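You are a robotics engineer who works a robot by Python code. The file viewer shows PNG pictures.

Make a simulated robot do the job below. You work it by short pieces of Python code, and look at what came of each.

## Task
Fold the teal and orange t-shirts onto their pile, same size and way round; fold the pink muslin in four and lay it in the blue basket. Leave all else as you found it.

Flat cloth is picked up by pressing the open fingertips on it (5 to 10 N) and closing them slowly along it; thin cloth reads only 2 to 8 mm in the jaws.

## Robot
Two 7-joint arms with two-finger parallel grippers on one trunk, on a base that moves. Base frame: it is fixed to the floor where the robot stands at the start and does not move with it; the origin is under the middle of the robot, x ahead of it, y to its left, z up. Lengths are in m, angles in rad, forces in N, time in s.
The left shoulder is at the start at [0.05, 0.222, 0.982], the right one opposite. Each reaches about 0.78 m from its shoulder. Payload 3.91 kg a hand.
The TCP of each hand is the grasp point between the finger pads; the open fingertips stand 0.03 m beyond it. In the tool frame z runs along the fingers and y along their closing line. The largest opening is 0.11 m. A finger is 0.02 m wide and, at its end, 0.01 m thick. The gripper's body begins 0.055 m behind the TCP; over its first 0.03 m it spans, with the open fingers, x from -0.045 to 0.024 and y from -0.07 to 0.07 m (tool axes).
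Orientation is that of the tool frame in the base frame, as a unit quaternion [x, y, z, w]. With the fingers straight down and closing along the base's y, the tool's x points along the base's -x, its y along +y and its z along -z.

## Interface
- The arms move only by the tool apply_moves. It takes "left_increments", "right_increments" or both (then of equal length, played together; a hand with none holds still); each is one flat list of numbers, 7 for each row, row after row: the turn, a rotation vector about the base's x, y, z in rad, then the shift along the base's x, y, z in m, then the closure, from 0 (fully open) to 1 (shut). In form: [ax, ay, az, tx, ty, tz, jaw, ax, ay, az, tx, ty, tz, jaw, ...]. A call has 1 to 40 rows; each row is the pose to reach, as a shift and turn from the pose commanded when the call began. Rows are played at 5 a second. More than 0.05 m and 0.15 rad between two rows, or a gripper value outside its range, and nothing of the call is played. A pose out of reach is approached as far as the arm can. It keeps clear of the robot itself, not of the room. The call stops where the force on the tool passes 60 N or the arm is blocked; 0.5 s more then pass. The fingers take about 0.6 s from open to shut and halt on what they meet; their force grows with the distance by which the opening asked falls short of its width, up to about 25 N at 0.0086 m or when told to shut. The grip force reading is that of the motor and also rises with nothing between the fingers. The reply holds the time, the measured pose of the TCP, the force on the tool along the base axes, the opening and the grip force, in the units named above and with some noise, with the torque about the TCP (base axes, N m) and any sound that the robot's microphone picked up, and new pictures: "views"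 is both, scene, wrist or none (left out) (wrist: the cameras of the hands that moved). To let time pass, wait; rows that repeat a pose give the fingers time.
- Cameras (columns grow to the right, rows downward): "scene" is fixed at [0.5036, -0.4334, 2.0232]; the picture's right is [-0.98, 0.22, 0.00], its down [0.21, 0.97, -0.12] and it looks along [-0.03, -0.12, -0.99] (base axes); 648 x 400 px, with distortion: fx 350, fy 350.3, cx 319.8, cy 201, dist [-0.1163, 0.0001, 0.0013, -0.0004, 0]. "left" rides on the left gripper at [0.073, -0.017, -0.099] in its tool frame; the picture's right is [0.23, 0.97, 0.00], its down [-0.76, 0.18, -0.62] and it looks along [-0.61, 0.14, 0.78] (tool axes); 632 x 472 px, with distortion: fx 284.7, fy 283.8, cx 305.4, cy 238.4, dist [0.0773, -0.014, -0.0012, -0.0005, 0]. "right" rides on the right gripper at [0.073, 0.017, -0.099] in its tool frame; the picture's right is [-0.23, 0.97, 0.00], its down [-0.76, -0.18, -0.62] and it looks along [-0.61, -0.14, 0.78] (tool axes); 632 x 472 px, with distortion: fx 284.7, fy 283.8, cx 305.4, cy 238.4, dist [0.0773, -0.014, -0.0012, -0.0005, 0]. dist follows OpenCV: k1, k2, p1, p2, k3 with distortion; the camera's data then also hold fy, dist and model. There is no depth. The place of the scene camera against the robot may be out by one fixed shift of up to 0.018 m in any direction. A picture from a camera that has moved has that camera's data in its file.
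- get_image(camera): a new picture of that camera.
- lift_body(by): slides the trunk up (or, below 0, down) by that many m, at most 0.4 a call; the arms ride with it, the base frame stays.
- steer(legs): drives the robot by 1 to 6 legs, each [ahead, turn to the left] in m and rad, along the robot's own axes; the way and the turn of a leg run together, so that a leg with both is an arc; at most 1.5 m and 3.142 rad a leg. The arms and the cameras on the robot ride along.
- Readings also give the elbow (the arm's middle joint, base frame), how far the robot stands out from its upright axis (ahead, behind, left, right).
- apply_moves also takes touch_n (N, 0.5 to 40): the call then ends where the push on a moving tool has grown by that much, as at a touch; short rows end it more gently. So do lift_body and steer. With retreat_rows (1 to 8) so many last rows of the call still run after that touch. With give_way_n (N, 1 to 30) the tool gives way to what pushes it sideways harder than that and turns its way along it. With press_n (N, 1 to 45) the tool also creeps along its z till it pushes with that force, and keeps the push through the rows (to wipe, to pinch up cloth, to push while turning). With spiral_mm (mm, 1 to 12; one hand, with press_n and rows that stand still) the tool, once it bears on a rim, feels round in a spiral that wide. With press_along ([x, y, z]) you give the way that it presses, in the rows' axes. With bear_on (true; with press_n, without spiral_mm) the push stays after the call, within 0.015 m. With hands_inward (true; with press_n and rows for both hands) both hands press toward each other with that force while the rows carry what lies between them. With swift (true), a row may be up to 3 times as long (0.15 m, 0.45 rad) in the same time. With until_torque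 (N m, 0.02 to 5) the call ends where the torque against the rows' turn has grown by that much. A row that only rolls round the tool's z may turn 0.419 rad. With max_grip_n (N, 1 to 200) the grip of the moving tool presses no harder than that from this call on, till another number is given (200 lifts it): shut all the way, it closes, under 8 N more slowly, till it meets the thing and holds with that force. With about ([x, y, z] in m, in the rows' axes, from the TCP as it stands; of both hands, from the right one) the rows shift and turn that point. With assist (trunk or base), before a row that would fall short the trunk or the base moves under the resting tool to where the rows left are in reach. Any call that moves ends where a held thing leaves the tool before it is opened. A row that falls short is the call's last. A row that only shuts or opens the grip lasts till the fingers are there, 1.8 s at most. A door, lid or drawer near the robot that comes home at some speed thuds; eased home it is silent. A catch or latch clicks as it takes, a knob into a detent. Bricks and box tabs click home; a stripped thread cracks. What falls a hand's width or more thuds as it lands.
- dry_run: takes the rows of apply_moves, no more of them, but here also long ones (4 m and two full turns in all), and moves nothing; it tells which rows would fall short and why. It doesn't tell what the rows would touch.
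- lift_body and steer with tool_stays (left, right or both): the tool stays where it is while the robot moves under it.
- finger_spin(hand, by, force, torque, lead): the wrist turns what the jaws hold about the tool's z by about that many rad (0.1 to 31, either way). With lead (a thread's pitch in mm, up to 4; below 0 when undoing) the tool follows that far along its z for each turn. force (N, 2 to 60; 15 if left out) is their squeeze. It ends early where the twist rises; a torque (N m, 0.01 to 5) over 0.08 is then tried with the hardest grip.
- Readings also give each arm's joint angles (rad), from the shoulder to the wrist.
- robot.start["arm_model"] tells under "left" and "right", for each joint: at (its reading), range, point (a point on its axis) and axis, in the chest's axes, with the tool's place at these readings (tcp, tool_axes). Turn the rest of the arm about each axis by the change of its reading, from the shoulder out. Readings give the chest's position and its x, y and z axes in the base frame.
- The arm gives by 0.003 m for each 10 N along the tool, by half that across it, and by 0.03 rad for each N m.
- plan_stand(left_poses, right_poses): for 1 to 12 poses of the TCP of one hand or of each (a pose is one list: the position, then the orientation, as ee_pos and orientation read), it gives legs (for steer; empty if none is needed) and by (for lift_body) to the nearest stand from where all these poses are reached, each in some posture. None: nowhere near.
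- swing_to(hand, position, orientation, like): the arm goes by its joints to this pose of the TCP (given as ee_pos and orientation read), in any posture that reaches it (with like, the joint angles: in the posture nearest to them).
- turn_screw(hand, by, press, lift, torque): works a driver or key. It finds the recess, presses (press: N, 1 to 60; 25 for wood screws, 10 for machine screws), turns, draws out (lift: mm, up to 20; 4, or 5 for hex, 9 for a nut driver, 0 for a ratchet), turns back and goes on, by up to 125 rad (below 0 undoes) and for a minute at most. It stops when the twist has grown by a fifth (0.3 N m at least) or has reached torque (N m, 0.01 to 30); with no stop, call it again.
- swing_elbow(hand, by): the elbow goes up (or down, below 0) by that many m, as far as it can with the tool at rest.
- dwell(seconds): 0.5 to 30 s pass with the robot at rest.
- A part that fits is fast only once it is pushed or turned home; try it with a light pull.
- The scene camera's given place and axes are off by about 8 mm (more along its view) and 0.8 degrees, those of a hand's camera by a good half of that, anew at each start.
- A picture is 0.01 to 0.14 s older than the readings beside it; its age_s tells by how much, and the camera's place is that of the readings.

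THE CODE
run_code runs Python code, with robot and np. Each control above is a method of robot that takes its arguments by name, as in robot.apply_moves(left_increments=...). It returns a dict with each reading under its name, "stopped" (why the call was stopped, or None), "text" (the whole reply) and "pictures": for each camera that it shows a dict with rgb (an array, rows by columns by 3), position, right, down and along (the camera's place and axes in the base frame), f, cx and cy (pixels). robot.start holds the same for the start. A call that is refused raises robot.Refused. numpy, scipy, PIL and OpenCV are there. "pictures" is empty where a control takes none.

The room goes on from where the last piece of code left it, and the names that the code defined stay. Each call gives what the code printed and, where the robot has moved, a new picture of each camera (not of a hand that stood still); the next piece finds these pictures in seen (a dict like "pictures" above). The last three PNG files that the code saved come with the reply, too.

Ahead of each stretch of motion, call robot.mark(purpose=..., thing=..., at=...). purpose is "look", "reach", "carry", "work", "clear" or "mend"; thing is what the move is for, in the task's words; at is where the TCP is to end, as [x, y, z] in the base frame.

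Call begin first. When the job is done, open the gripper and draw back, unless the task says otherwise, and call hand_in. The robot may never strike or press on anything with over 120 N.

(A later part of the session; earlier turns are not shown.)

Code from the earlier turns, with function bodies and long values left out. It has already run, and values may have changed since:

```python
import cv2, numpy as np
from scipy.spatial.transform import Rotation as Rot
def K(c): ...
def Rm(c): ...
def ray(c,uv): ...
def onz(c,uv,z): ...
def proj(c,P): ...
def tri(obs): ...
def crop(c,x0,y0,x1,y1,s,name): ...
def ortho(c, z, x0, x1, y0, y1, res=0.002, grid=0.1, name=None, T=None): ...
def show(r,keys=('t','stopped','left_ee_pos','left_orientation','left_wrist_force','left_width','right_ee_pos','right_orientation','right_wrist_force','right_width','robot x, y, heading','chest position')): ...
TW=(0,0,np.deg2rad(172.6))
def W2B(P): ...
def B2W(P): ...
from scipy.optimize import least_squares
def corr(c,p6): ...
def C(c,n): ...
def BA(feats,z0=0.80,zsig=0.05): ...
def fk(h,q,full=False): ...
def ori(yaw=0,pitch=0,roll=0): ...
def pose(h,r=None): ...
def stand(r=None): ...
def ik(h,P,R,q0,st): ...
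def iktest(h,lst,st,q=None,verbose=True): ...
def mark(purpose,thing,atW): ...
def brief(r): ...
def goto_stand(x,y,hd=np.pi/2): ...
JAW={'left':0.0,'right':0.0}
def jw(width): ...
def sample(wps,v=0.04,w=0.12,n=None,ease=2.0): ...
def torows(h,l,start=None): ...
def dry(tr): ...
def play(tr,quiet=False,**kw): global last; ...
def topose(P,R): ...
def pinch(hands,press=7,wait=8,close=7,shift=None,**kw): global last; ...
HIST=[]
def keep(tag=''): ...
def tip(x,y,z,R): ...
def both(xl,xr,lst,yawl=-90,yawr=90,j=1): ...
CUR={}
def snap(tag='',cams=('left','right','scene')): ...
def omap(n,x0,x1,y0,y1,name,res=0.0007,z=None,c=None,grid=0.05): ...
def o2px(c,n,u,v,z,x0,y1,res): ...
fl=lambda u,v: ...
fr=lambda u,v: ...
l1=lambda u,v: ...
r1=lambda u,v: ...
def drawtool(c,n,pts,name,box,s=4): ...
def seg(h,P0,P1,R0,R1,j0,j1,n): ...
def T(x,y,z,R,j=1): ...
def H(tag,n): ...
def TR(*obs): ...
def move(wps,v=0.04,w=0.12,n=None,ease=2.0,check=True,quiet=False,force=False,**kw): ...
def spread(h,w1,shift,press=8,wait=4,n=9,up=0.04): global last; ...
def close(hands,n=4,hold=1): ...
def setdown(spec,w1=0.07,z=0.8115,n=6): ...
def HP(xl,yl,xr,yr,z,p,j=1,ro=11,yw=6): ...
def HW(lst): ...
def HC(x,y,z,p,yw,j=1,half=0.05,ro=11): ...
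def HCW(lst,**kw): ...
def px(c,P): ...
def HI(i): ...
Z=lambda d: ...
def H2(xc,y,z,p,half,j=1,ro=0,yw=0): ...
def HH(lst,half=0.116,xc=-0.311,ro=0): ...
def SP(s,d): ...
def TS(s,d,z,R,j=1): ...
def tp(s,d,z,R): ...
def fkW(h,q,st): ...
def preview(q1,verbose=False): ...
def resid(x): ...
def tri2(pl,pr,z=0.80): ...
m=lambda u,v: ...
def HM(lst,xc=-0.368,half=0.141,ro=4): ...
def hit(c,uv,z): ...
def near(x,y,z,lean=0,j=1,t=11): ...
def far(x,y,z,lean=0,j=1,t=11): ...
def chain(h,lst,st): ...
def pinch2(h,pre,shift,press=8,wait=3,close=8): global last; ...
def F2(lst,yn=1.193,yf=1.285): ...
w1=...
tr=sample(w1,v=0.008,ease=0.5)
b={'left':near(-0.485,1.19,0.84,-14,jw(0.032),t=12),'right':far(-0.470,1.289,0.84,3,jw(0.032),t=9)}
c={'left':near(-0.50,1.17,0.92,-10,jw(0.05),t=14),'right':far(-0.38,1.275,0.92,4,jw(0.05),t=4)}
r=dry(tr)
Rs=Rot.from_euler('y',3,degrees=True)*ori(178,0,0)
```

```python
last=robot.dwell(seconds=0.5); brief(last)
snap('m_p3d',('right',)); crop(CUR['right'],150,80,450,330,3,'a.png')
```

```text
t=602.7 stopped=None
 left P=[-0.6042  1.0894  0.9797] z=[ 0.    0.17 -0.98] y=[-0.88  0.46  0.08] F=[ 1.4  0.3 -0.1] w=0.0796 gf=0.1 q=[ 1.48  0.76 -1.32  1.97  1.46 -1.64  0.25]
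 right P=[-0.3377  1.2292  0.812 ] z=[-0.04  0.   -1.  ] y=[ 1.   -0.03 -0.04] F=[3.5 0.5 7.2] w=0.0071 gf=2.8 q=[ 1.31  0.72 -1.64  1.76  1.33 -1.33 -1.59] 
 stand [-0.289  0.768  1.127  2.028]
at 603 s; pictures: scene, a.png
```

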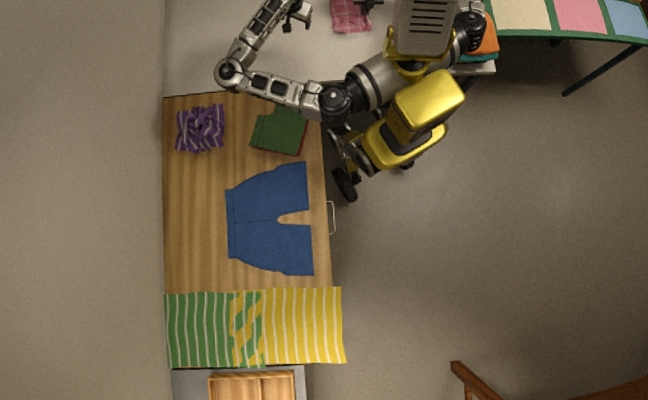

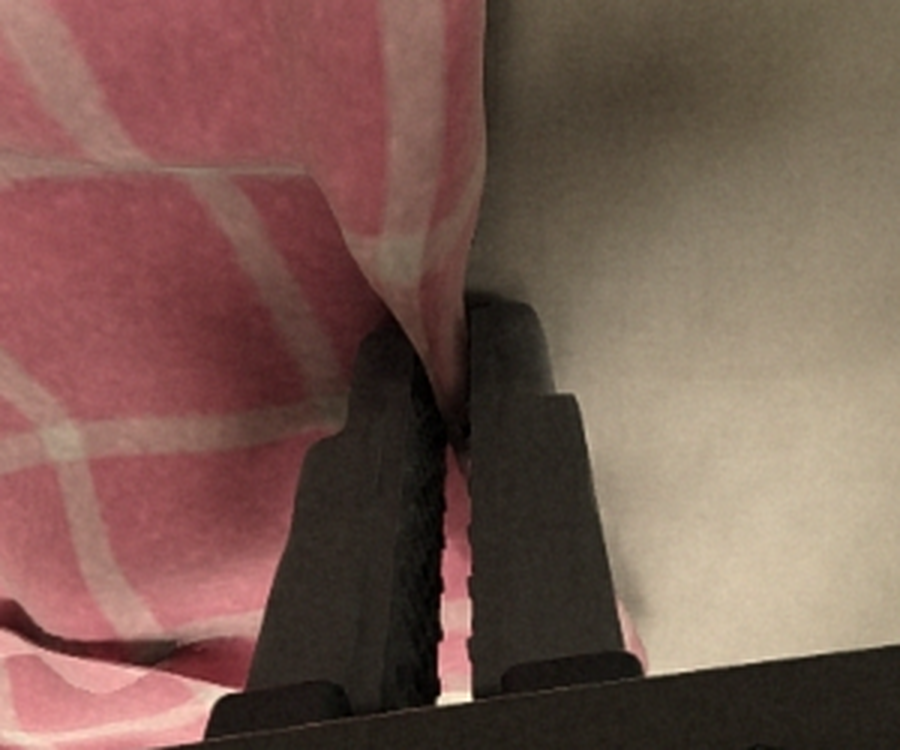

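```python
last=robot.apply_moves(right_increments=[0,0,0,0,0,0,1.0]*3); brief(last); print(last['text'][-600:])
```

```text
t=603.4 stopped=None
 left P=[-0.6042  1.0894  0.9798] z=[ 0.    0.17 -0.98] y=[-0.88  0.46  0.08] F=[ 1.4  0.3 -0.1] w=0.0796 gf=0.0 q=[ 1.48  0.76 -1.32  1.97  1.46 -1.64  0.25]
 right P=[-0.3377  1.2292  0.812 ] z=[-0.04  0.   -1.  ] y=[ 1.   -0.03 -0.04] F=[3.4 0.5 7.3] w=0.0071 gf=3.2 q=[ 1.31  0.72 -1.64  1.76  1.33 -1.33 -1.59] 
 stand [-0.289  0.768  1.127  2.028] right joints allow a turn about the tool's z of: [4.712, -1.396]
-0.017, 0.013]
right_wrist_force: [-3.4, -0.1, 7.3]
right_mean force: [-3.38, -0.08, 7.32]
right_torque: [0.04, -0.33, -0.02]
right_width: 0.0071
right_finger_force: 3.2
right_joint angles: [1.306, 0.724, -1.639, 1.758, 1.326, -1.326, -1.588]
right_elbow: [-0.105, -1.193, 1.063]
right joints allow a turn about the tool's z of: [4.712, -1.396]
trunk travel left (down, up): [-0.37, 0.113]
robot x, y, heading: [0.1888, -0.7974, -1.243]
stands out: [0.51, 0.29, 0.48, 0.47]
chest position: [0.1881, -0.7988, 1.1267]
chest axes: [[0.323, -0.9464, 0.0006], [0.9464, 0.323, 0.0], [-0.0001, 0.0006, 1.0]]
at 603 s; pictures: scene
```

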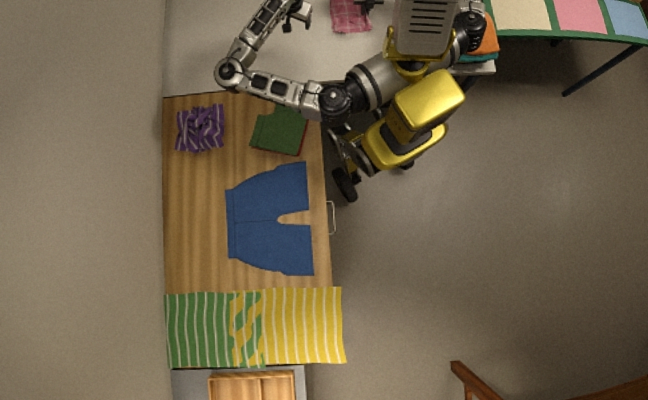

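```python
last=robot.apply_moves(right_increments=[0,0,0,0,0,0,0.966]*2+[0,0,0,0,0,0,1.0]*2); brief(last)
```

```text
t=604.4 stopped=stopped in row 2 (right hand): the held thing left the tool; the commanded pose is now the measured one
 left P=[-0.6044  1.0896  0.9797] z=[ 0.    0.17 -0.98] y=[-0.88  0.46  0.08] F=[ 1.4 -0.1  0.2] w=0.0796 gf=0.1 q=[ 1.48  0.76 -1.32  1.97  1.46 -1.64  0.25]
 right P=[-0.3374  1.2292  0.8124] z=[-0.04  0.   -1.  ] y=[ 1.   -0.03 -0.04] F=[1.4 1.2 1.6] w=0.0055 gf=1.6 q=[ 1.31  0.73 -1.64  1.76  1.33 -1.33 -1.59] 
 stand [-0.29   0.768  1.127  2.028] right joints allow a turn about the tool's z of: [4.712, -1.396] stopped in row 2 (right hand): the held thing left the tool; the commanded pose is now the measured one
at 604 s; pictures: scene
```

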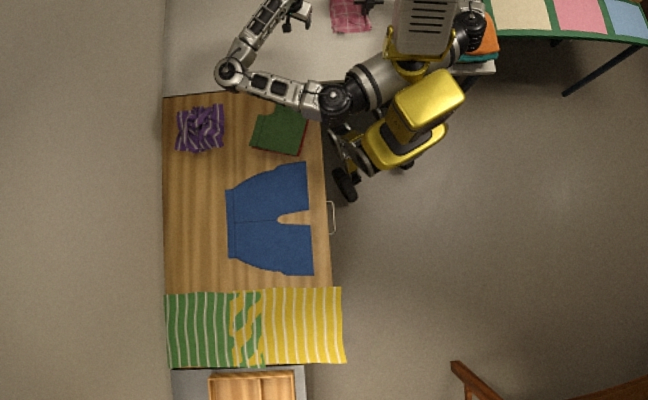

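```python
snap('m_p3e',('right','left')); crop(CUR['right'],150,80,450,330,3,'a.png'); crop(CUR['right'],0,0,632,472,1.4,'b.png')
```

```text
at 604 s; pictures: a.png, b.png
```

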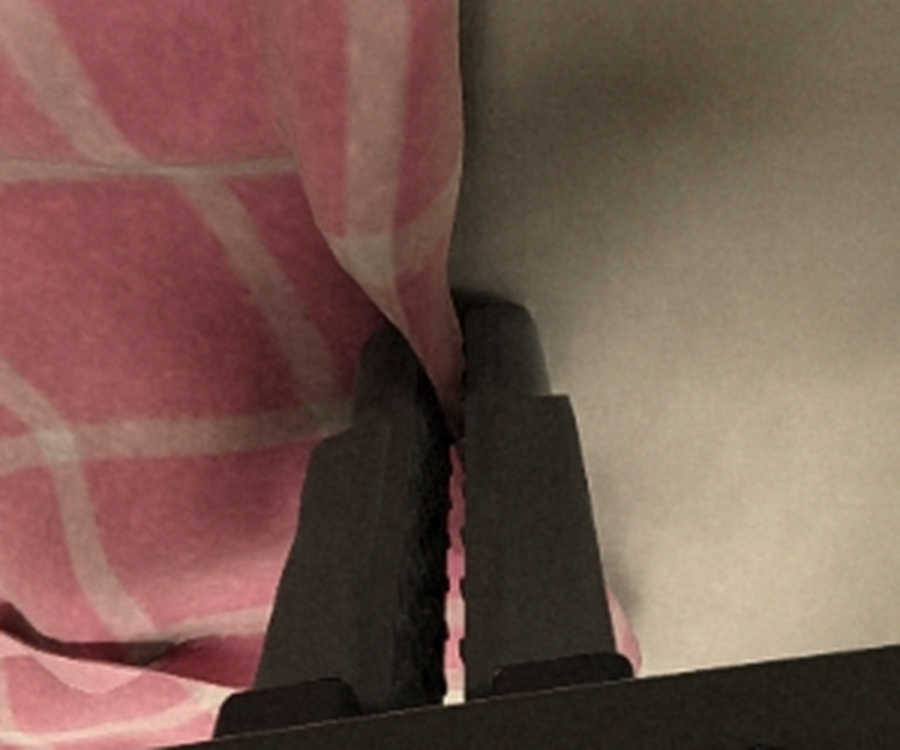

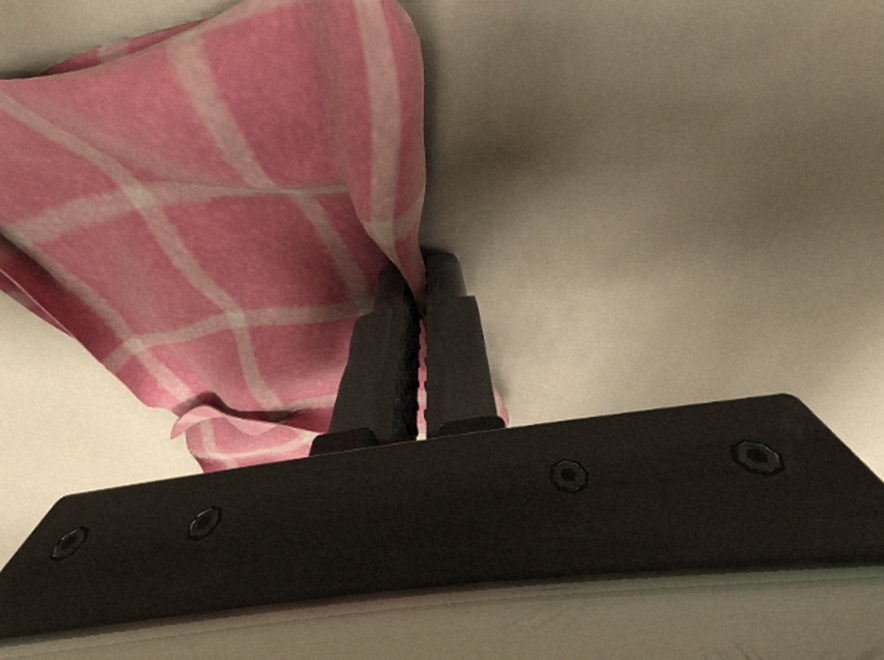

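```python
last=robot.apply_moves(right_increments=[0,0,0,0,0,0,1.0]*3); JAW['right']=1.0; brief(last)
snap('m_p3f',('right',)); crop(CUR['right'],150,80,450,330,3,'a.png')
```

```text
t=605.1 stopped=None
 left P=[-0.6044  1.0896  0.9796] z=[ 0.    0.17 -0.98] y=[-0.88  0.46  0.08] F=[ 1.4 -0.1  0.2] w=0.0796 gf=0.2 q=[ 1.48  0.76 -1.32  1.97  1.46 -1.64  0.25]
 right P=[-0.3374  1.2292  0.8124] z=[-0.04  0.   -1.  ] y=[ 1.   -0.03 -0.04] F=[1.1 0.9 1.2] w=0.0034 gf=21.6 q=[ 1.31  0.73 -1.64  1.76  1.33 -1.33 -1.59] 
 stand [-0.29   0.768  1.127  2.028] right joints allow a turn about the tool's z of: [4.712, -1.396]
at 605 s; pictures: scene, a.png
```

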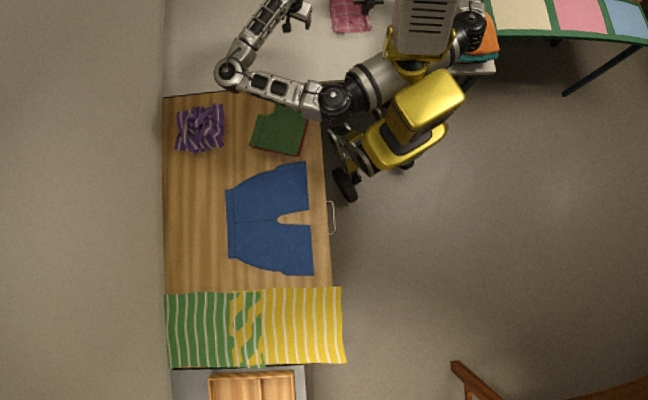

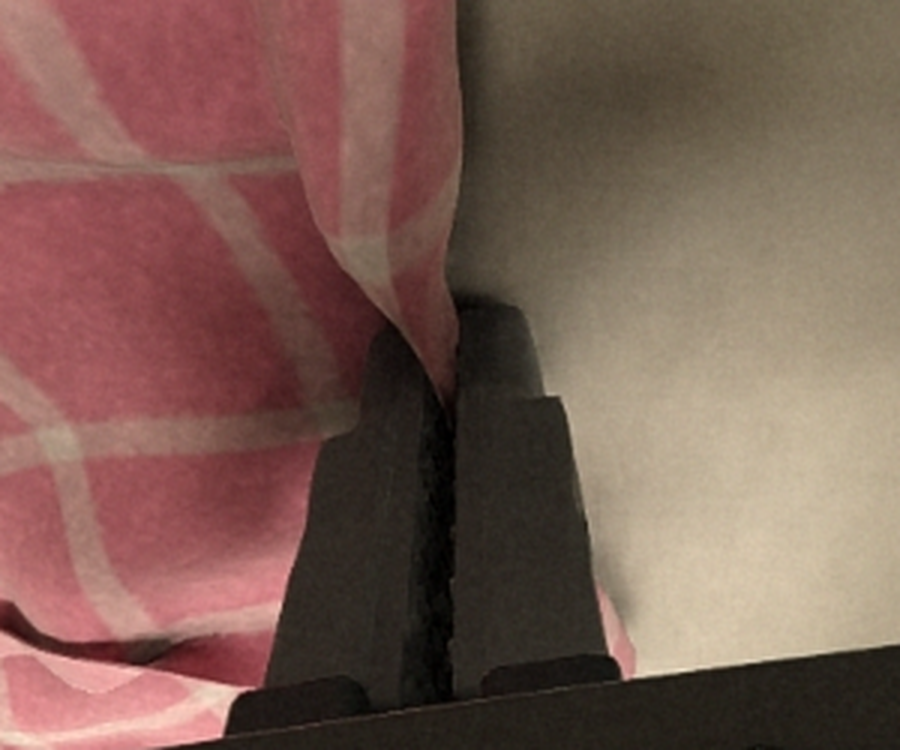

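```python
def RP(head,tilt):  # packet extends from the grip toward 'head' (deg, W); fingers tilt toward it
    return Z(head-90)*ori(90,tilt,0)
print((RP(178,3)*pose('right')[1].inv()).magnitude())
mark('carry','pink muslin',tip(0.022,1.352,0.797,RP(90,0)))
move({'right':[T(-0.345,1.229,0.83,RP(178,10)),T(-0.365,1.23,0.89,RP(178,20)),T(-0.375,1.232,0.95,RP(176,28))]},v=0.022,w=0.1)
snap('m_c1')
crop(CUR['right'],0,0,632,472,1.4,'a.png'); crop(CUR['left'],0,60,330,340,2.8,'b.png'); crop(CUR['scene'],310,0,410,60,8,'c.png')
```

```text
0.010634932722045055
DRY: every row is in reach
t=607.6 stopped=None
 left P=[-0.6043  1.0897  0.9795] z=[ 0.    0.17 -0.98] y=[-0.88  0.46  0.08] F=[ 0.5 -0.3 -0.2] w=0.0796 gf=0.0 q=[ 1.48  0.76 -1.32  1.97  1.46 -1.64  0.25]
 right P=[-0.3608  1.2316  0.9763] z=[-0.47  0.03 -0.88] y=[ 0.88 -0.06 -0.47] F=[1.1 0.4 0.2] w=0.0034 gf=21.1 q=[ 1.45  0.95 -1.37  1.99  1.56 -1.21 -1.59] 
 stand [-0.29   0.768  1.127  2.028] right joints allow a turn about the tool's z of: [4.538, -1.396]
at 608 s; pictures: scene, right, a.png, b.png, c.png
```

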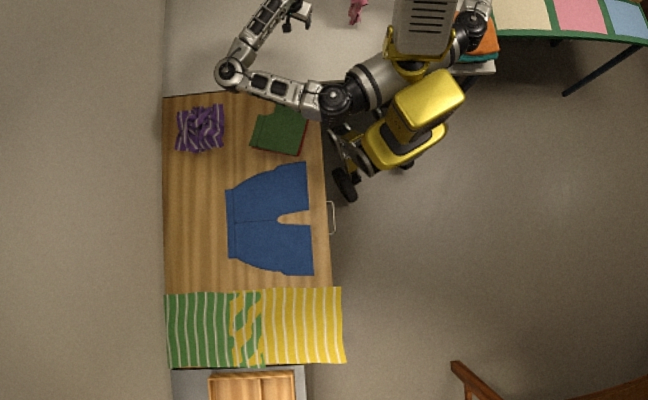

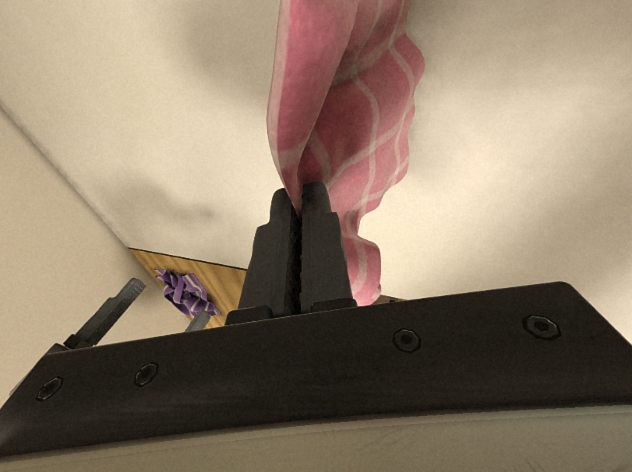

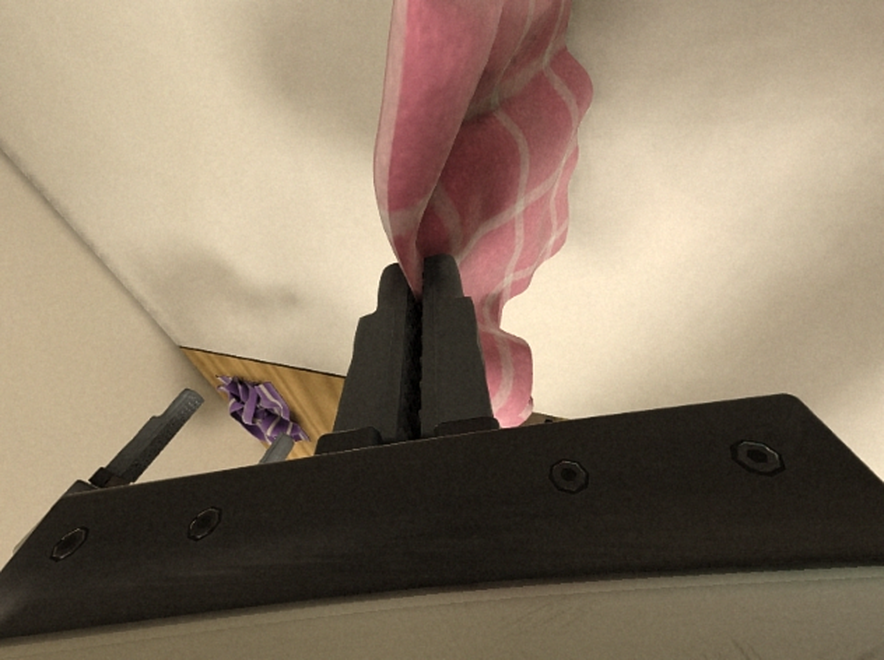

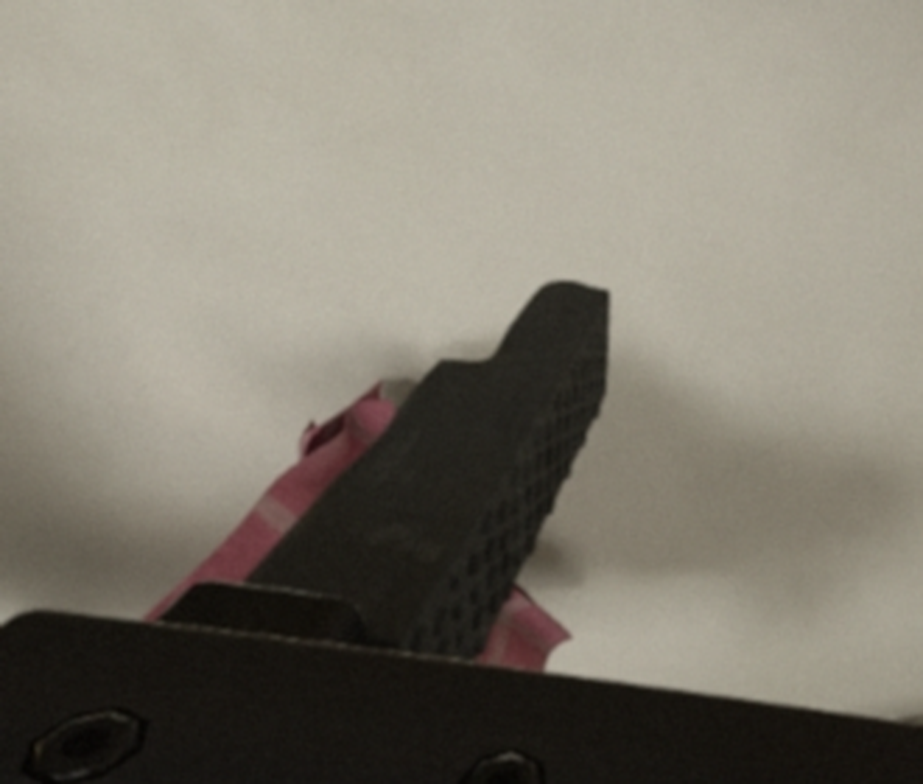

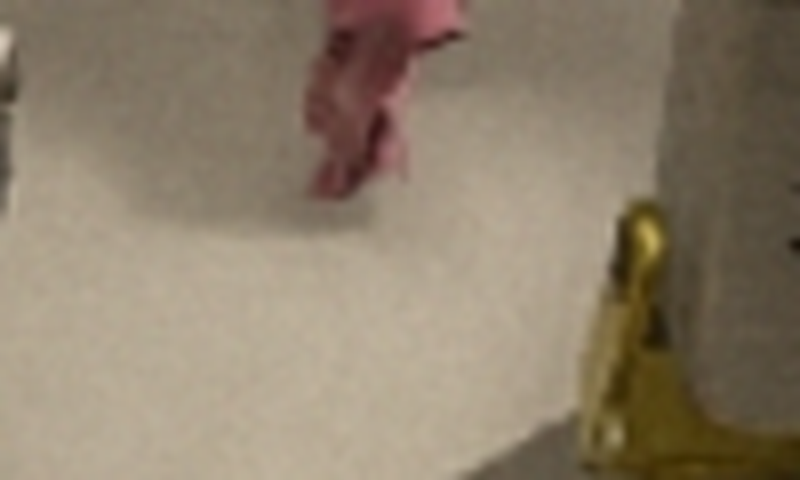

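```python
for z in (0.80,0.82):
    print(z,[hit(CUR['right'],uv,z).tolist() for uv in [(408,0),(406,35),(423,65),(408,170),(360,215),(378,250),(378,298)]])
print(hit(CUR['scene'],(349,24.5),0.80),hit(CUR['scene'],(360.5,22),0.81),hit(CUR['scene'],(368,4),0.93))
print(hit(CUR['left'],(137,196),0.79),hit(CUR['left'],(110,211),0.81),hit(CUR['left'],(203,287),0.81))
# pictures that show the whole basket
out=[]
for i,(tag,n,c) in enumerate(HIST):
    if n=='scene': continue
    try:
        uv=np.array([px(c,np.array([x,y,0.847])) for x in (-0.088,0.135) for y in (1.297,1.52)])
        q=(W2B(np.array([0.02,1.41,0.8]))-np.array(c['position']))@np.array(c['along'])
        if q>0 and (uv[:,0]>0).all() and (uv[:,0]<632).all() and (uv[:,1]>0).all() and (uv[:,1]<300).all(): out.append((i,tag,n,round(float(q),2)))
    except Exception as e: pass
print(out)
```

```text
0.8 [[-0.2674, 1.4081], [-0.2555, 1.3993], [-0.2277, 1.3753], [-0.15, 1.2967], [-0.1043, 1.2412], [0.0555, 0.9898], [-1.1599, 1.8621]]
0.82 [[-0.2695, 1.3996], [-0.2586, 1.3914], [-0.2329, 1.3693], [-0.1613, 1.2969], [-0.1192, 1.2458], [0.0281, 1.014], [-1.092, 1.818]]
[-0.3679  1.1945] [-0.3237  1.1957] [-0.3111  1.1857]
[-0.3877  1.1703] [-0.3631  1.1689] [-0.3778  1.3441]
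[(182, 'or6', 'left', 0.64), (195, 'oh2', 'left', 0.9), (198, 'oh3', 'left', 0.95), (246, 'opk1', 'left', 0.64), (270, 'mu4', 'left', 1.16), (273, 'mu5', 'left', 1.16), (276, 'mu6', 'left', 0.58)]
at 608 s; pictures: none, as the robot has not moved
```

```python
def hit(c,uv,z):
    o=B2W(c['position']); best=None
    a=B2W(np.array(c['along'])+np.array(c['right'])*(uv[0]-c['cx'])/c['f']+np.array(c['down'])*(uv[1]-c['cy'])/c['f'])
    p0=o+a*(z-o[2])/a[2]
    s=least_squares(lambda p:px(c,np.array([p[0],p[1],z]))-np.array(uv),p0[:2]); return s.x.round(4)
for z in (0.79,0.81):
    print(z,[hit(CUR['right'],uv,z).tolist() for uv in [(408,0),(406,35),(423,65),(408,170),(360,215),(378,250),(378,298)]])
ortho(C(HIST[276][2],'left'),0.847,-0.15,0.2,1.25,1.58,0.0005,0.05,'a.png',TW)
ortho(C(HIST[246][2],'left'),0.847,-0.15,0.2,1.25,1.58,0.0005,0.05,'b.png',TW)
ortho(C(H('m_f2b','left'),'left'),0.847,-0.15,0.2,1.25,1.58,0.0005,0.05,'c.png',TW)
```

```text
0.79 [[-0.3575, 1.2867], [-0.3599, 1.2677], [-0.3488, 1.246], [-0.3649, 1.1594], [-0.4247, 1.1024], [-0.4103, 1.0471], [-0.4248, 0.9464]]
0.81 [[-0.3528, 1.2877], [-0.3549, 1.2701], [-0.3447, 1.25], [-0.3596, 1.1699], [-0.4148, 1.1173], [-0.4015, 1.0661], [-0.415, 0.973]]
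at 608 s; pictures: a.png, b.png, c.png
```

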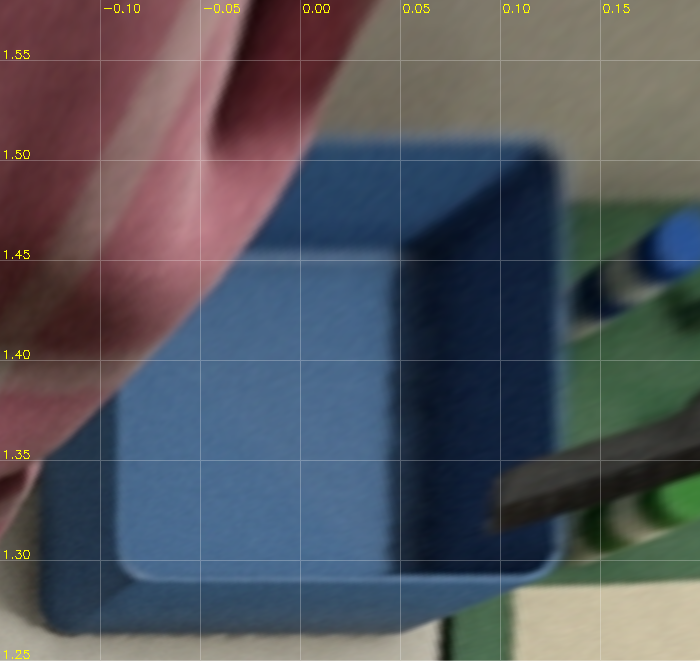

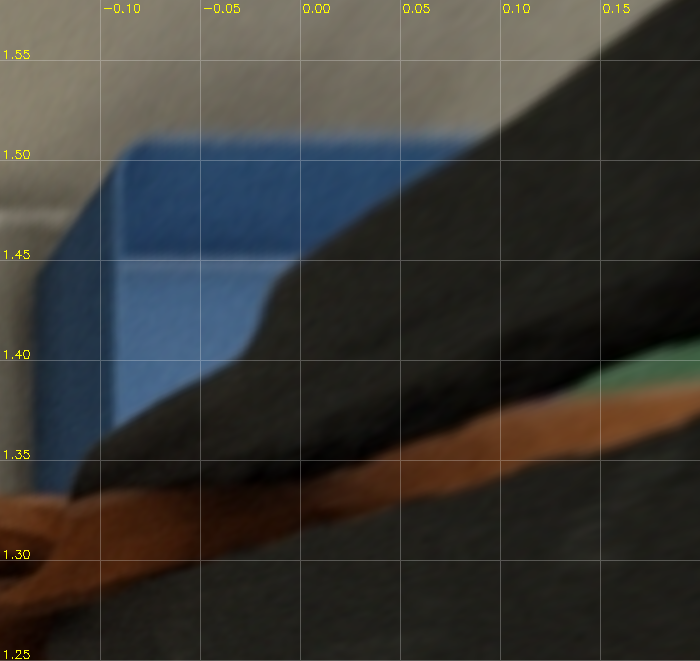

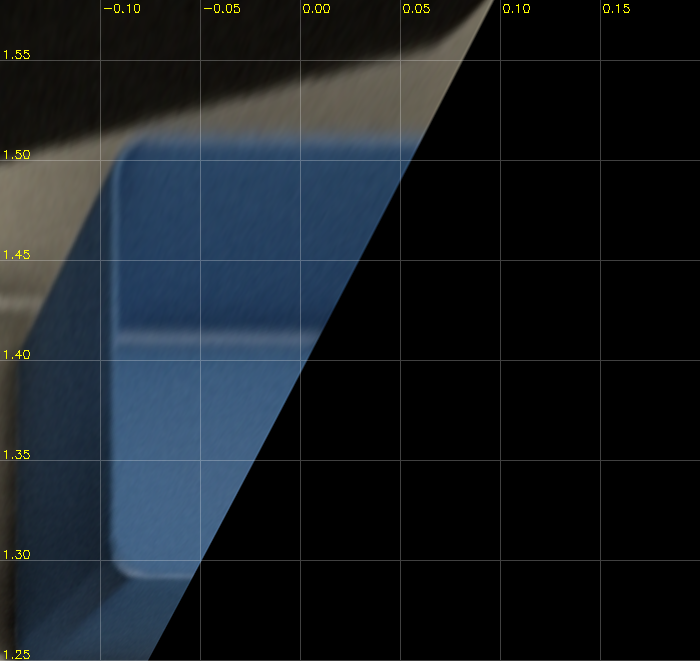

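```python
wp={'right':[T(-0.30,1.33,0.965,RP(178,24)),T(-0.20,1.40,0.958,RP(180,20)),T(-0.087,1.407,0.94,RP(180,18)),T(-0.048,1.407,0.931,RP(180,18)),T(-0.016,1.407,0.91,RP(180,18)),T(0.008,1.407,0.882,RP(180,18))]}
st=stand()
print(chain('right',[w[:2] for w in wp['right']]+[T(0.078,1.407,0.797,RP(180,3))[:2],T(0.09,1.407,0.797,RP(180,0))[:2]],st))
tr=sample(wp,v=0.025); r=dry(tr); print(len(tr['right']))
```

```text
q2 1.02 q4 1.64 q7 -2.04 e0.000 | q2 1.06 q4 1.30 q7 -2.44 e0.000 | q2 1.23 q4 1.21 q7 -2.70 e0.000 | q2 1.28 q4 1.15 q7 -2.81 e0.000 | q2 1.30 q4 1.08 q7 -2.91 e0.000 | q2 1.24 q4 1.03 q7 -2.97 e0.001 | q2 1.29 q4 0.99 q7 -2.97 e0.006 | q2 1.29 q4 0.98 q7 -2.97 e0.006
DRY: every row is in reach
21
at 610 s; pictures: scene
```

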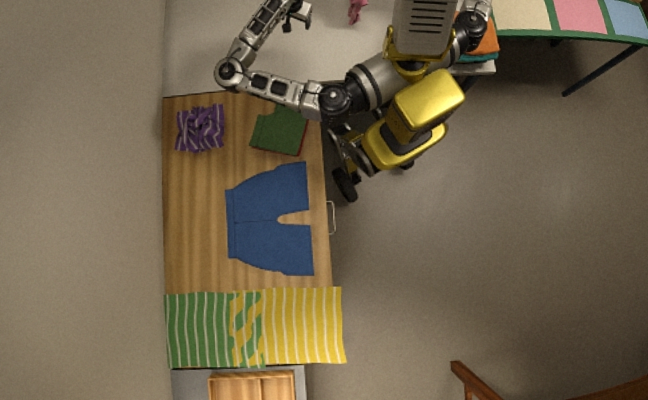

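```python
def RQ(head,tilt,side=0): return Rot.from_euler('x',side,degrees=True)*RP(head,tilt)
def path(head,side):
    return [T(-0.30,1.33,0.965,RQ(178,24)),T(-0.20,1.40,0.958,RQ(head,20,side/2)),T(-0.087,1.407,0.94,RQ(head,18,side)),T(-0.048,1.407,0.931,RQ(head,18,side)),T(-0.016,1.407,0.91,RQ(head,16,side)),T(0.008,1.407,0.882,RQ(head,14,side)),T(0.04,1.407,0.85,RQ(head,10,side)),T(0.068,1.407,0.825,RQ(head,5,side)),T(0.078,1.407,0.797,RQ(head,2,side)),T(0.088,1.407,0.799,RQ(head,0,side))]
for head,side in [(180,0),(176,0),(180,6),(177,5),(173,0)]:
    p=path(head,side); print(head,side,chain('right',[w[:2] for w in p],stand()).split('|')[-3:])
    dry(sample({'right':p},v=0.03))
for hd in (100,108,124):
    st=stand(); st[3]=np.radians(hd); print(hd,chain('right',[w[:2] for w in path(180,0)],st).split('|')[-3:])
```

```text
180 0 [' q2 1.30 q4 1.02 q7 -2.97 e0.005 ', ' q2 1.28 q4 0.98 q7 -2.97 e0.005 ', ' q2 1.29 q4 0.98 q7 -2.97 e0.005']
DRY: right hand would fall short: row 19, 20, 21, 22 (row 19: joint 7 at its end (1 is at the shoulder); short by 0.008 m and 0.017 rad; another posture of the arm reaches the last pose; with assist the robot looks for a place from which the rows are in reach)
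176 0 [' q2 1.28 q4 0.96 q7 -2.97 e0.001 ', ' q2 1.25 q4 0.92 q7 -2.97 e0.001 ', ' q2 1.26 q4 0.91 q7 -2.97 e0.001']
DRY: every row is in reach
180 6 [' q2 1.37 q4 1.12 q7 -2.97 e0.001 ', ' q2 1.35 q4 1.08 q7 -2.97 e0.001 ', ' q2 1.35 q4 1.07 q7 -2.97 e0.001']
DRY: every row is in reach
177 5 [' q2 1.37 q4 1.08 q7 -2.95 e0.000 ', ' q2 1.34 q4 1.04 q7 -2.95 e0.000 ', ' q2 1.34 q4 1.04 q7 -2.94 e0.000']
DRY: every row is in reach
173 0 [' q2 1.30 q4 0.95 q7 -2.93 e0.000 ', ' q2 1.26 q4 0.91 q7 -2.94 e0.000 ', ' q2 1.26 q4 0.89 q7 -2.94 e0.000']
DRY: every row is in reach
100 [' q2 0.83 q4 0.77 q7 -2.97 e0.013 ', ' q2 0.80 q4 0.74 q7 -2.97 e0.013 ', ' q2 0.81 q4 0.74 q7 -2.97 e0.013']
108 [' q2 1.07 q4 0.90 q7 -2.97 e0.008 ', ' q2 1.04 q4 0.87 q7 -2.97 e0.008 ', ' q2 1.05 q4 0.86 q7 -2.97 e0.008']
124 [' q2 1.45 q4 1.11 q7 -2.97 e0.005 ', ' q2 1.45 q4 1.08 q7 -2.97 e0.005 ', ' q2 1.47 q4 1.07 q7 -2.97 e0.005']
at 610 s; pictures: scene
```

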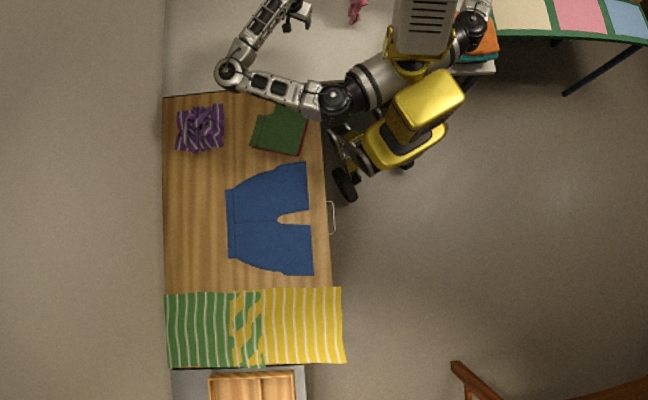

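```python
p=path(176,3)
mark('carry','pink muslin',p[-2][0])
move({'right':p[:6]},v=0.025)
snap('m_c2')
crop(CUR['right'],0,0,632,472,1.5,'a.png'); omap('right',-0.16,0.16,1.26,1.55,'b.png',0.0004,z=0.843)
```

```text
DRY: every row is in reach
t=614.3 stopped=None
 left P=[-0.6044  1.0896  0.9795] z=[ 0.    0.17 -0.98] y=[-0.88  0.46  0.08] F=[ 0.4 -0.2 -0.5] w=0.0796 gf=0.1 q=[ 1.47  0.76 -1.32  1.97  1.46 -1.64  0.25]
 right P=[0.0156 1.4048 0.9108] z=[-0.24  0.08 -0.97] y=[ 0.97 -0.06 -0.25] F=[-1.   1.4  1.7] w=0.0034 gf=21.1 q=[ 1.34  1.38 -1.39  1.17  1.77 -1.38 -2.85] 
 stand [-0.29   0.768  1.127  2.028] right joints allow a turn about the tool's z of: [5.76, 0.0]
at 614 s; pictures: scene, right, a.png, b.png
```

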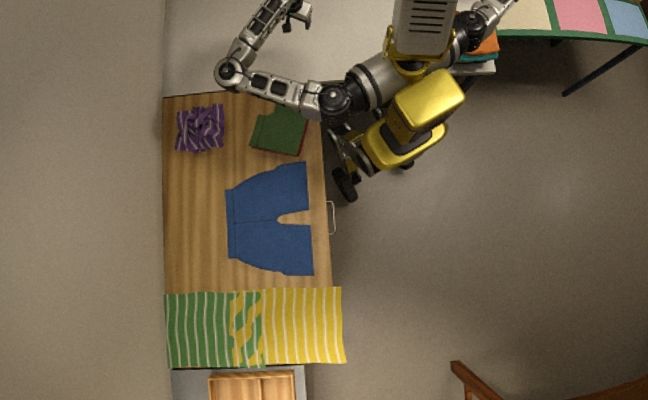

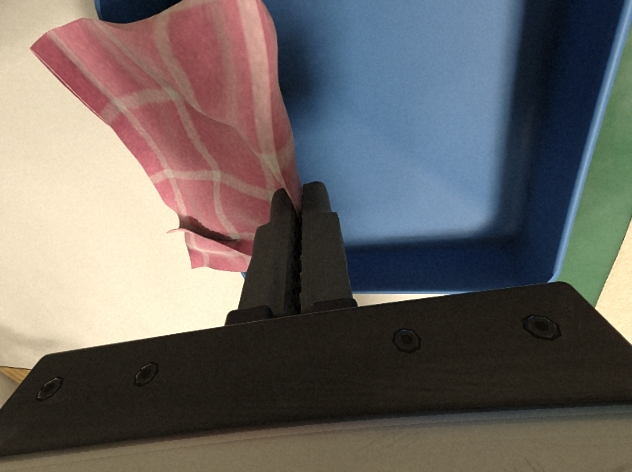

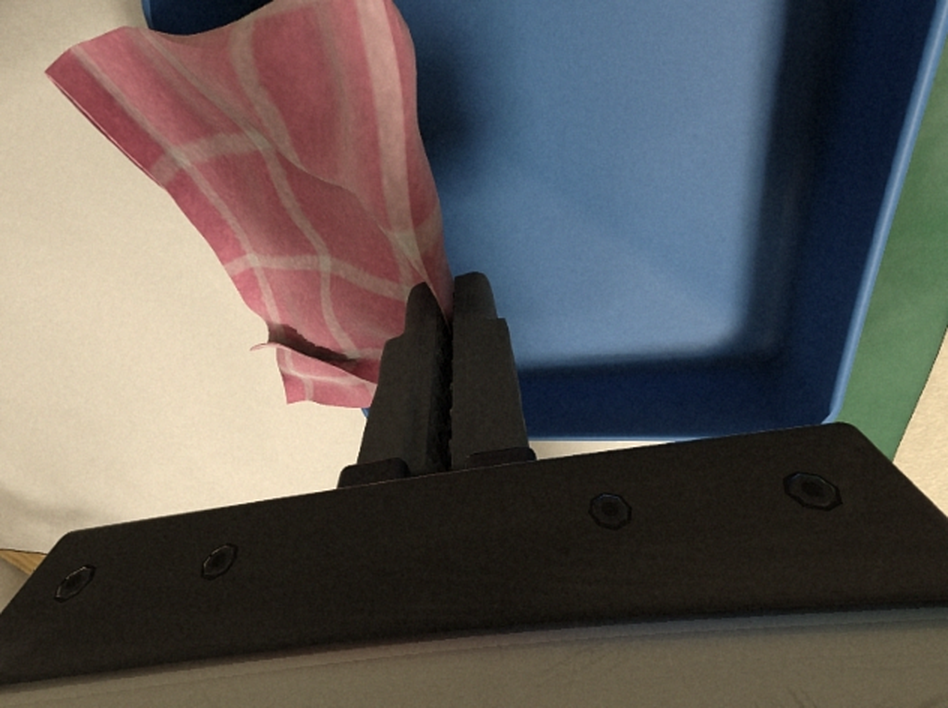

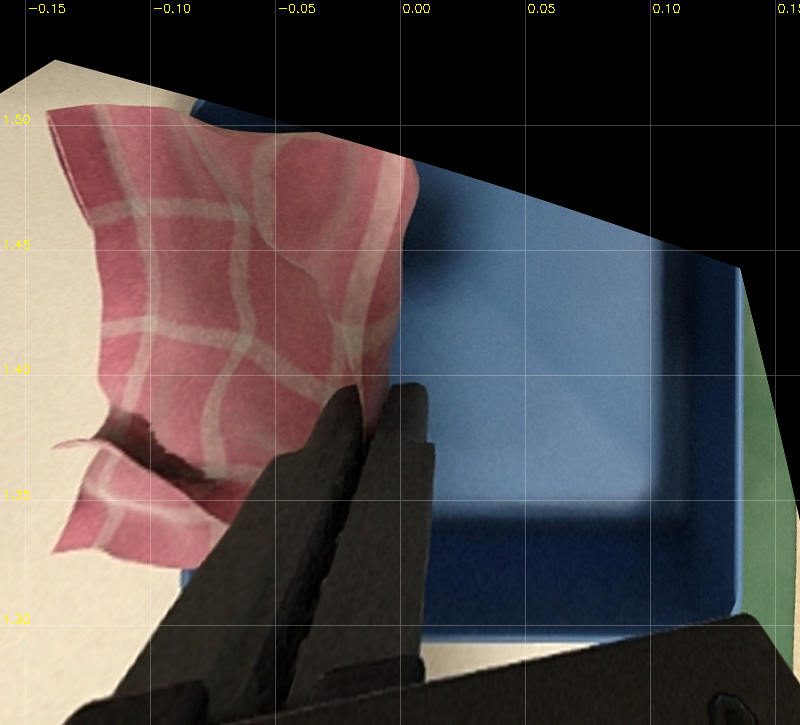

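```python
wp=[T(0.04,1.403,0.862,RQ(176,11,3)),T(0.07,1.40,0.842,RQ(176,6,3)),T(0.084,1.40,0.82,RQ(176,3,3))]
move({'right':wp},v=0.015)
snap('m_c3')
crop(CUR['right'],0,0,632,472,1.5,'a.png'); omap('right',-0.16,0.16,1.26,1.55,'b.png',0.0004,z=0.797)
```

```text
DRY: every row is in reach
t=616.6 stopped=None
 left P=[-0.6043  1.0897  0.9795] z=[ 0.    0.17 -0.98] y=[-0.88  0.46  0.08] F=[ 0.2 -0.5 -0.5] w=0.0796 gf=0.0 q=[ 1.47  0.76 -1.32  1.97  1.46 -1.64  0.25]
 right P=[0.0854 1.3979 0.8503] z=[-0.06  0.05 -1.  ] y=[ 1.   -0.07 -0.06] F=[-0.3  0.7  2.2] w=0.0034 gf=21.4 q=[ 1.22  1.36 -1.44  1.04  1.67 -1.3  -2.96] 
 stand [-0.29   0.768  1.127  2.028] right joints allow a turn about the tool's z of: [5.934, 0.0]
at 617 s; pictures: scene, right, a.png, b.png
```

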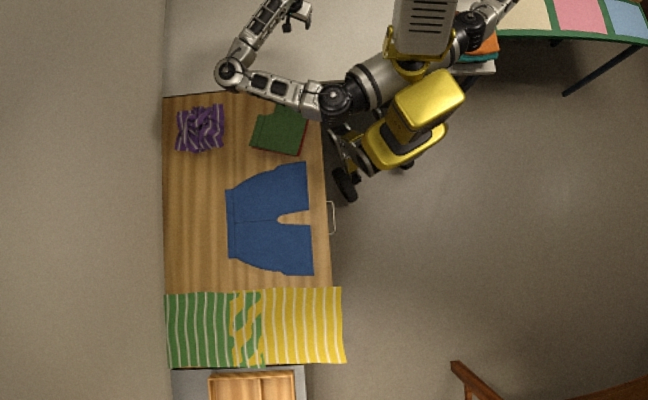

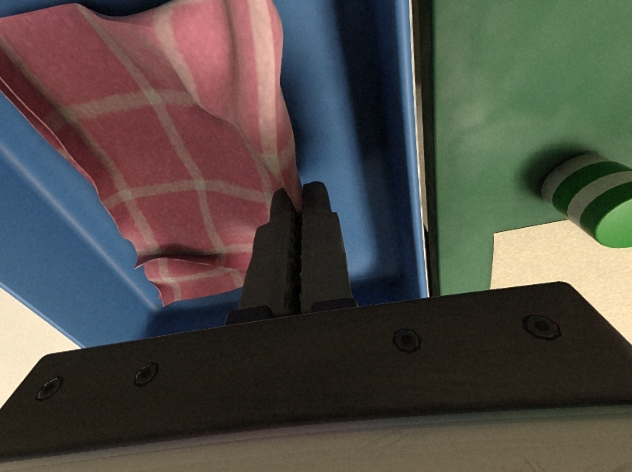

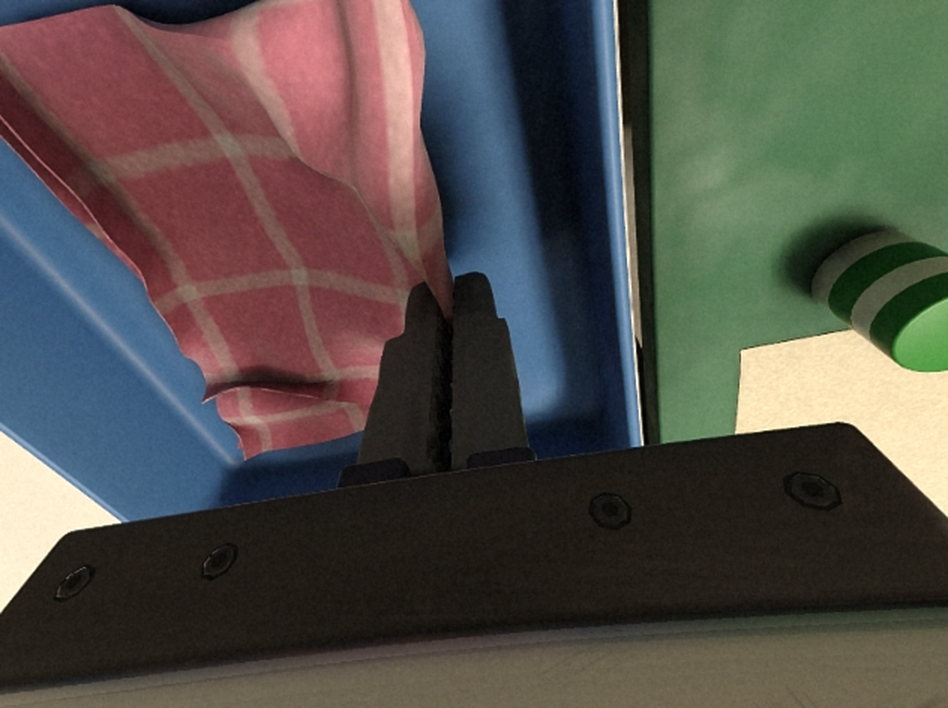

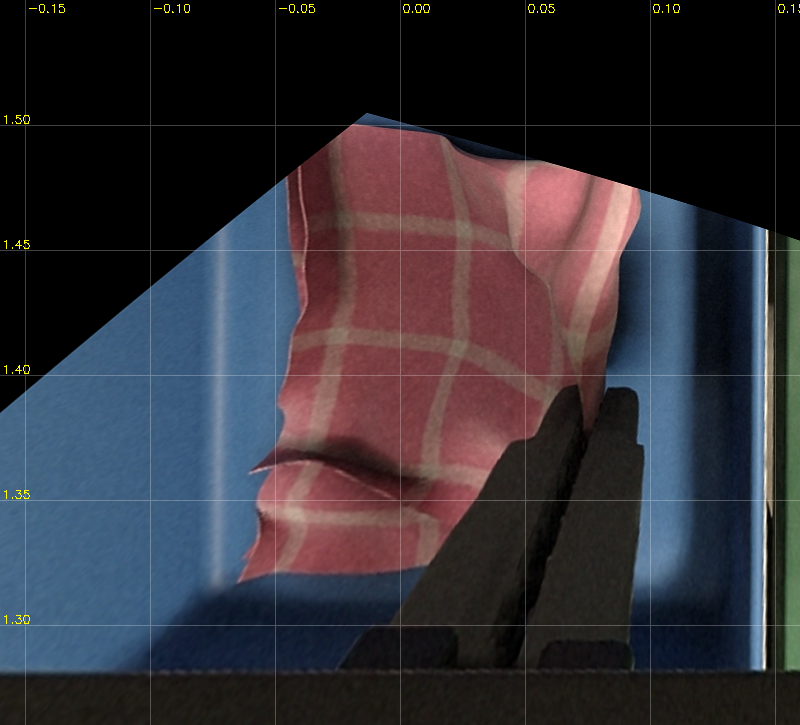

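```python
R0=RQ(176,2,3)
P,Rc=pose('right')
A=T(0.087,1.40,0.798,R0); B=T(0.091,1.40,0.798,R0,jw(0.027)); Cc=T(0.091,1.40,0.86,R0,jw(0.03)); D=T(0.05,1.40,0.935,RQ(168,2,3),jw(0.075)); E=T(0.02,1.385,0.975,RQ(160,0,3),jw(0.11))
tr={'right':seg('right',P,A[0],Rc,A[1],1,1,3)+seg('right',A[0],B[0],A[1],B[1],1,B[2],3)+seg('right',B[0],Cc[0],B[1],Cc[1],B[2],Cc[2],3)+seg('right',Cc[0],D[0],Cc[1],D[1],Cc[2],D[2],3)+seg('right',D[0],E[0],D[1],E[1],D[2],E[2],2)}
r=dry(tr)
if 'every row' in r['text']:
    play({'right':tr['right'][:3]},quiet=True)
    mark('clear','pink muslin',E[0])
    play({'right':tr['right'][3:]})
    snap('m_in')
    crop(CUR['right'],0,0,632,472,1.5,'a.png'); omap('right',-0.16,0.16,1.26,1.55,'b.png',0.0004,z=0.797)
```

```text
DRY: every row is in reach
t=620.5 stopped=None
 left P=[-0.6043  1.0897  0.9793] z=[ 0.    0.17 -0.98] y=[-0.88  0.46  0.08] F=[0.2 0.  0.3] w=0.0796 gf=0.0 q=[ 1.47  0.76 -1.32  1.98  1.45 -1.63  0.25]
 right P=[0.0202 1.3829 1.0053] z=[ 0.    0.06 -1.  ] y=[ 0.94 -0.34 -0.02] F=[-0.5 -0.2 -0.9] w=0.1100 gf=0.1 q=[ 1.48  1.38 -1.24  1.34  1.47 -1.75 -2.4 ] 
 stand [-0.29   0.768  1.131  2.028] right joints allow a turn about the tool's z of: [5.411, -0.524]
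at 621 s; pictures: scene, right, a.png, b.png
```

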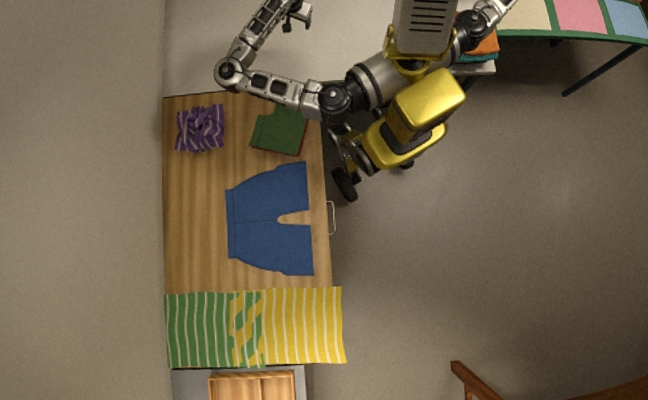

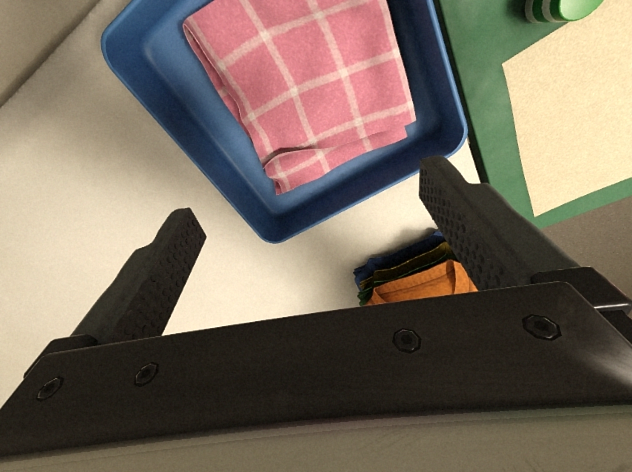

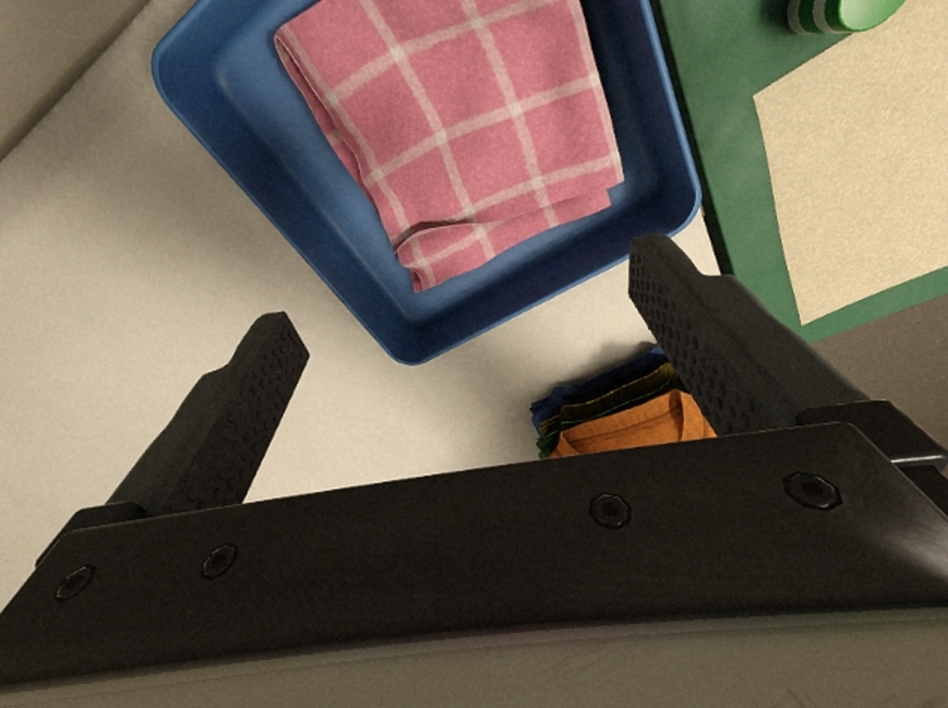

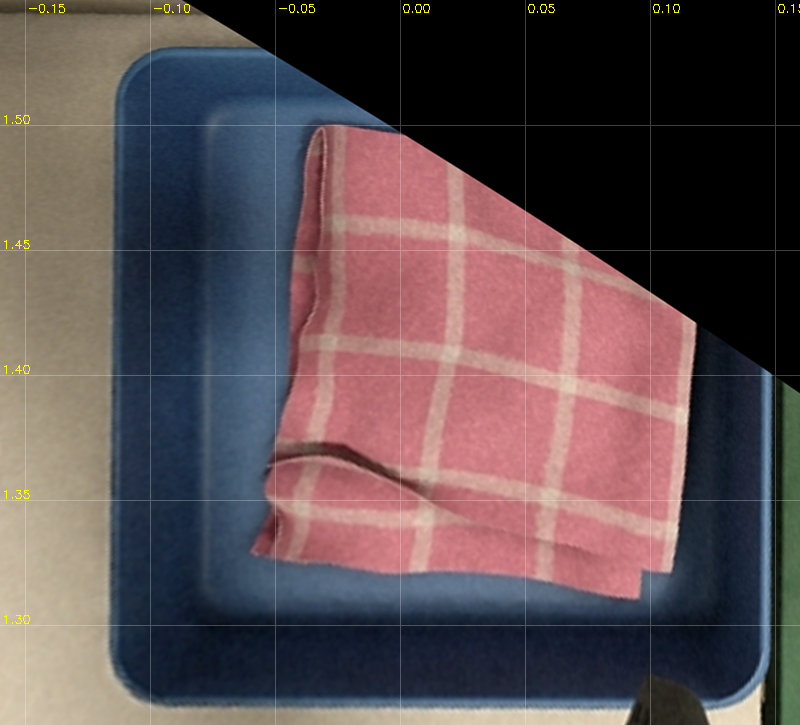

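```python
E=T(0.0,1.35,1.04,ori(150,28,-5),0)
mark('clear','pink muslin',E[0])
move({'right':[E]},v=0.03,w=0.12)
snap('m_in2')
crop(CUR['right'],0,0,632,472,1.5,'a.png'); omap('right',-0.16,0.2,1.24,1.58,'b.png',0.0004,z=0.797)
```

```text
DRY: every row is in reach
t=622.1 stopped=None
 left P=[-0.6044  1.0897  0.9796] z=[ 0.    0.17 -0.98] y=[-0.88  0.46  0.08] F=[-0.5  0.1  1.1] w=0.0796 gf=0.1 q=[ 1.48  0.76 -1.32  1.97  1.46 -1.64  0.25]
 right P=[-0.0034  1.3359  1.0667] z=[ 0.09  0.47 -0.88] y=[ 0.86 -0.48 -0.17] F=[-0.2  0.5  0.8] w=0.1100 gf=0.1 q=[ 1.52  1.64 -1.15  1.94  1.31 -1.61 -1.9 ] 
 stand [-0.29   0.768  1.126  2.028] right joints allow a turn about the tool's z of: [4.887, -1.047]
at 622 s; pictures: scene, right, a.png, b.png
```

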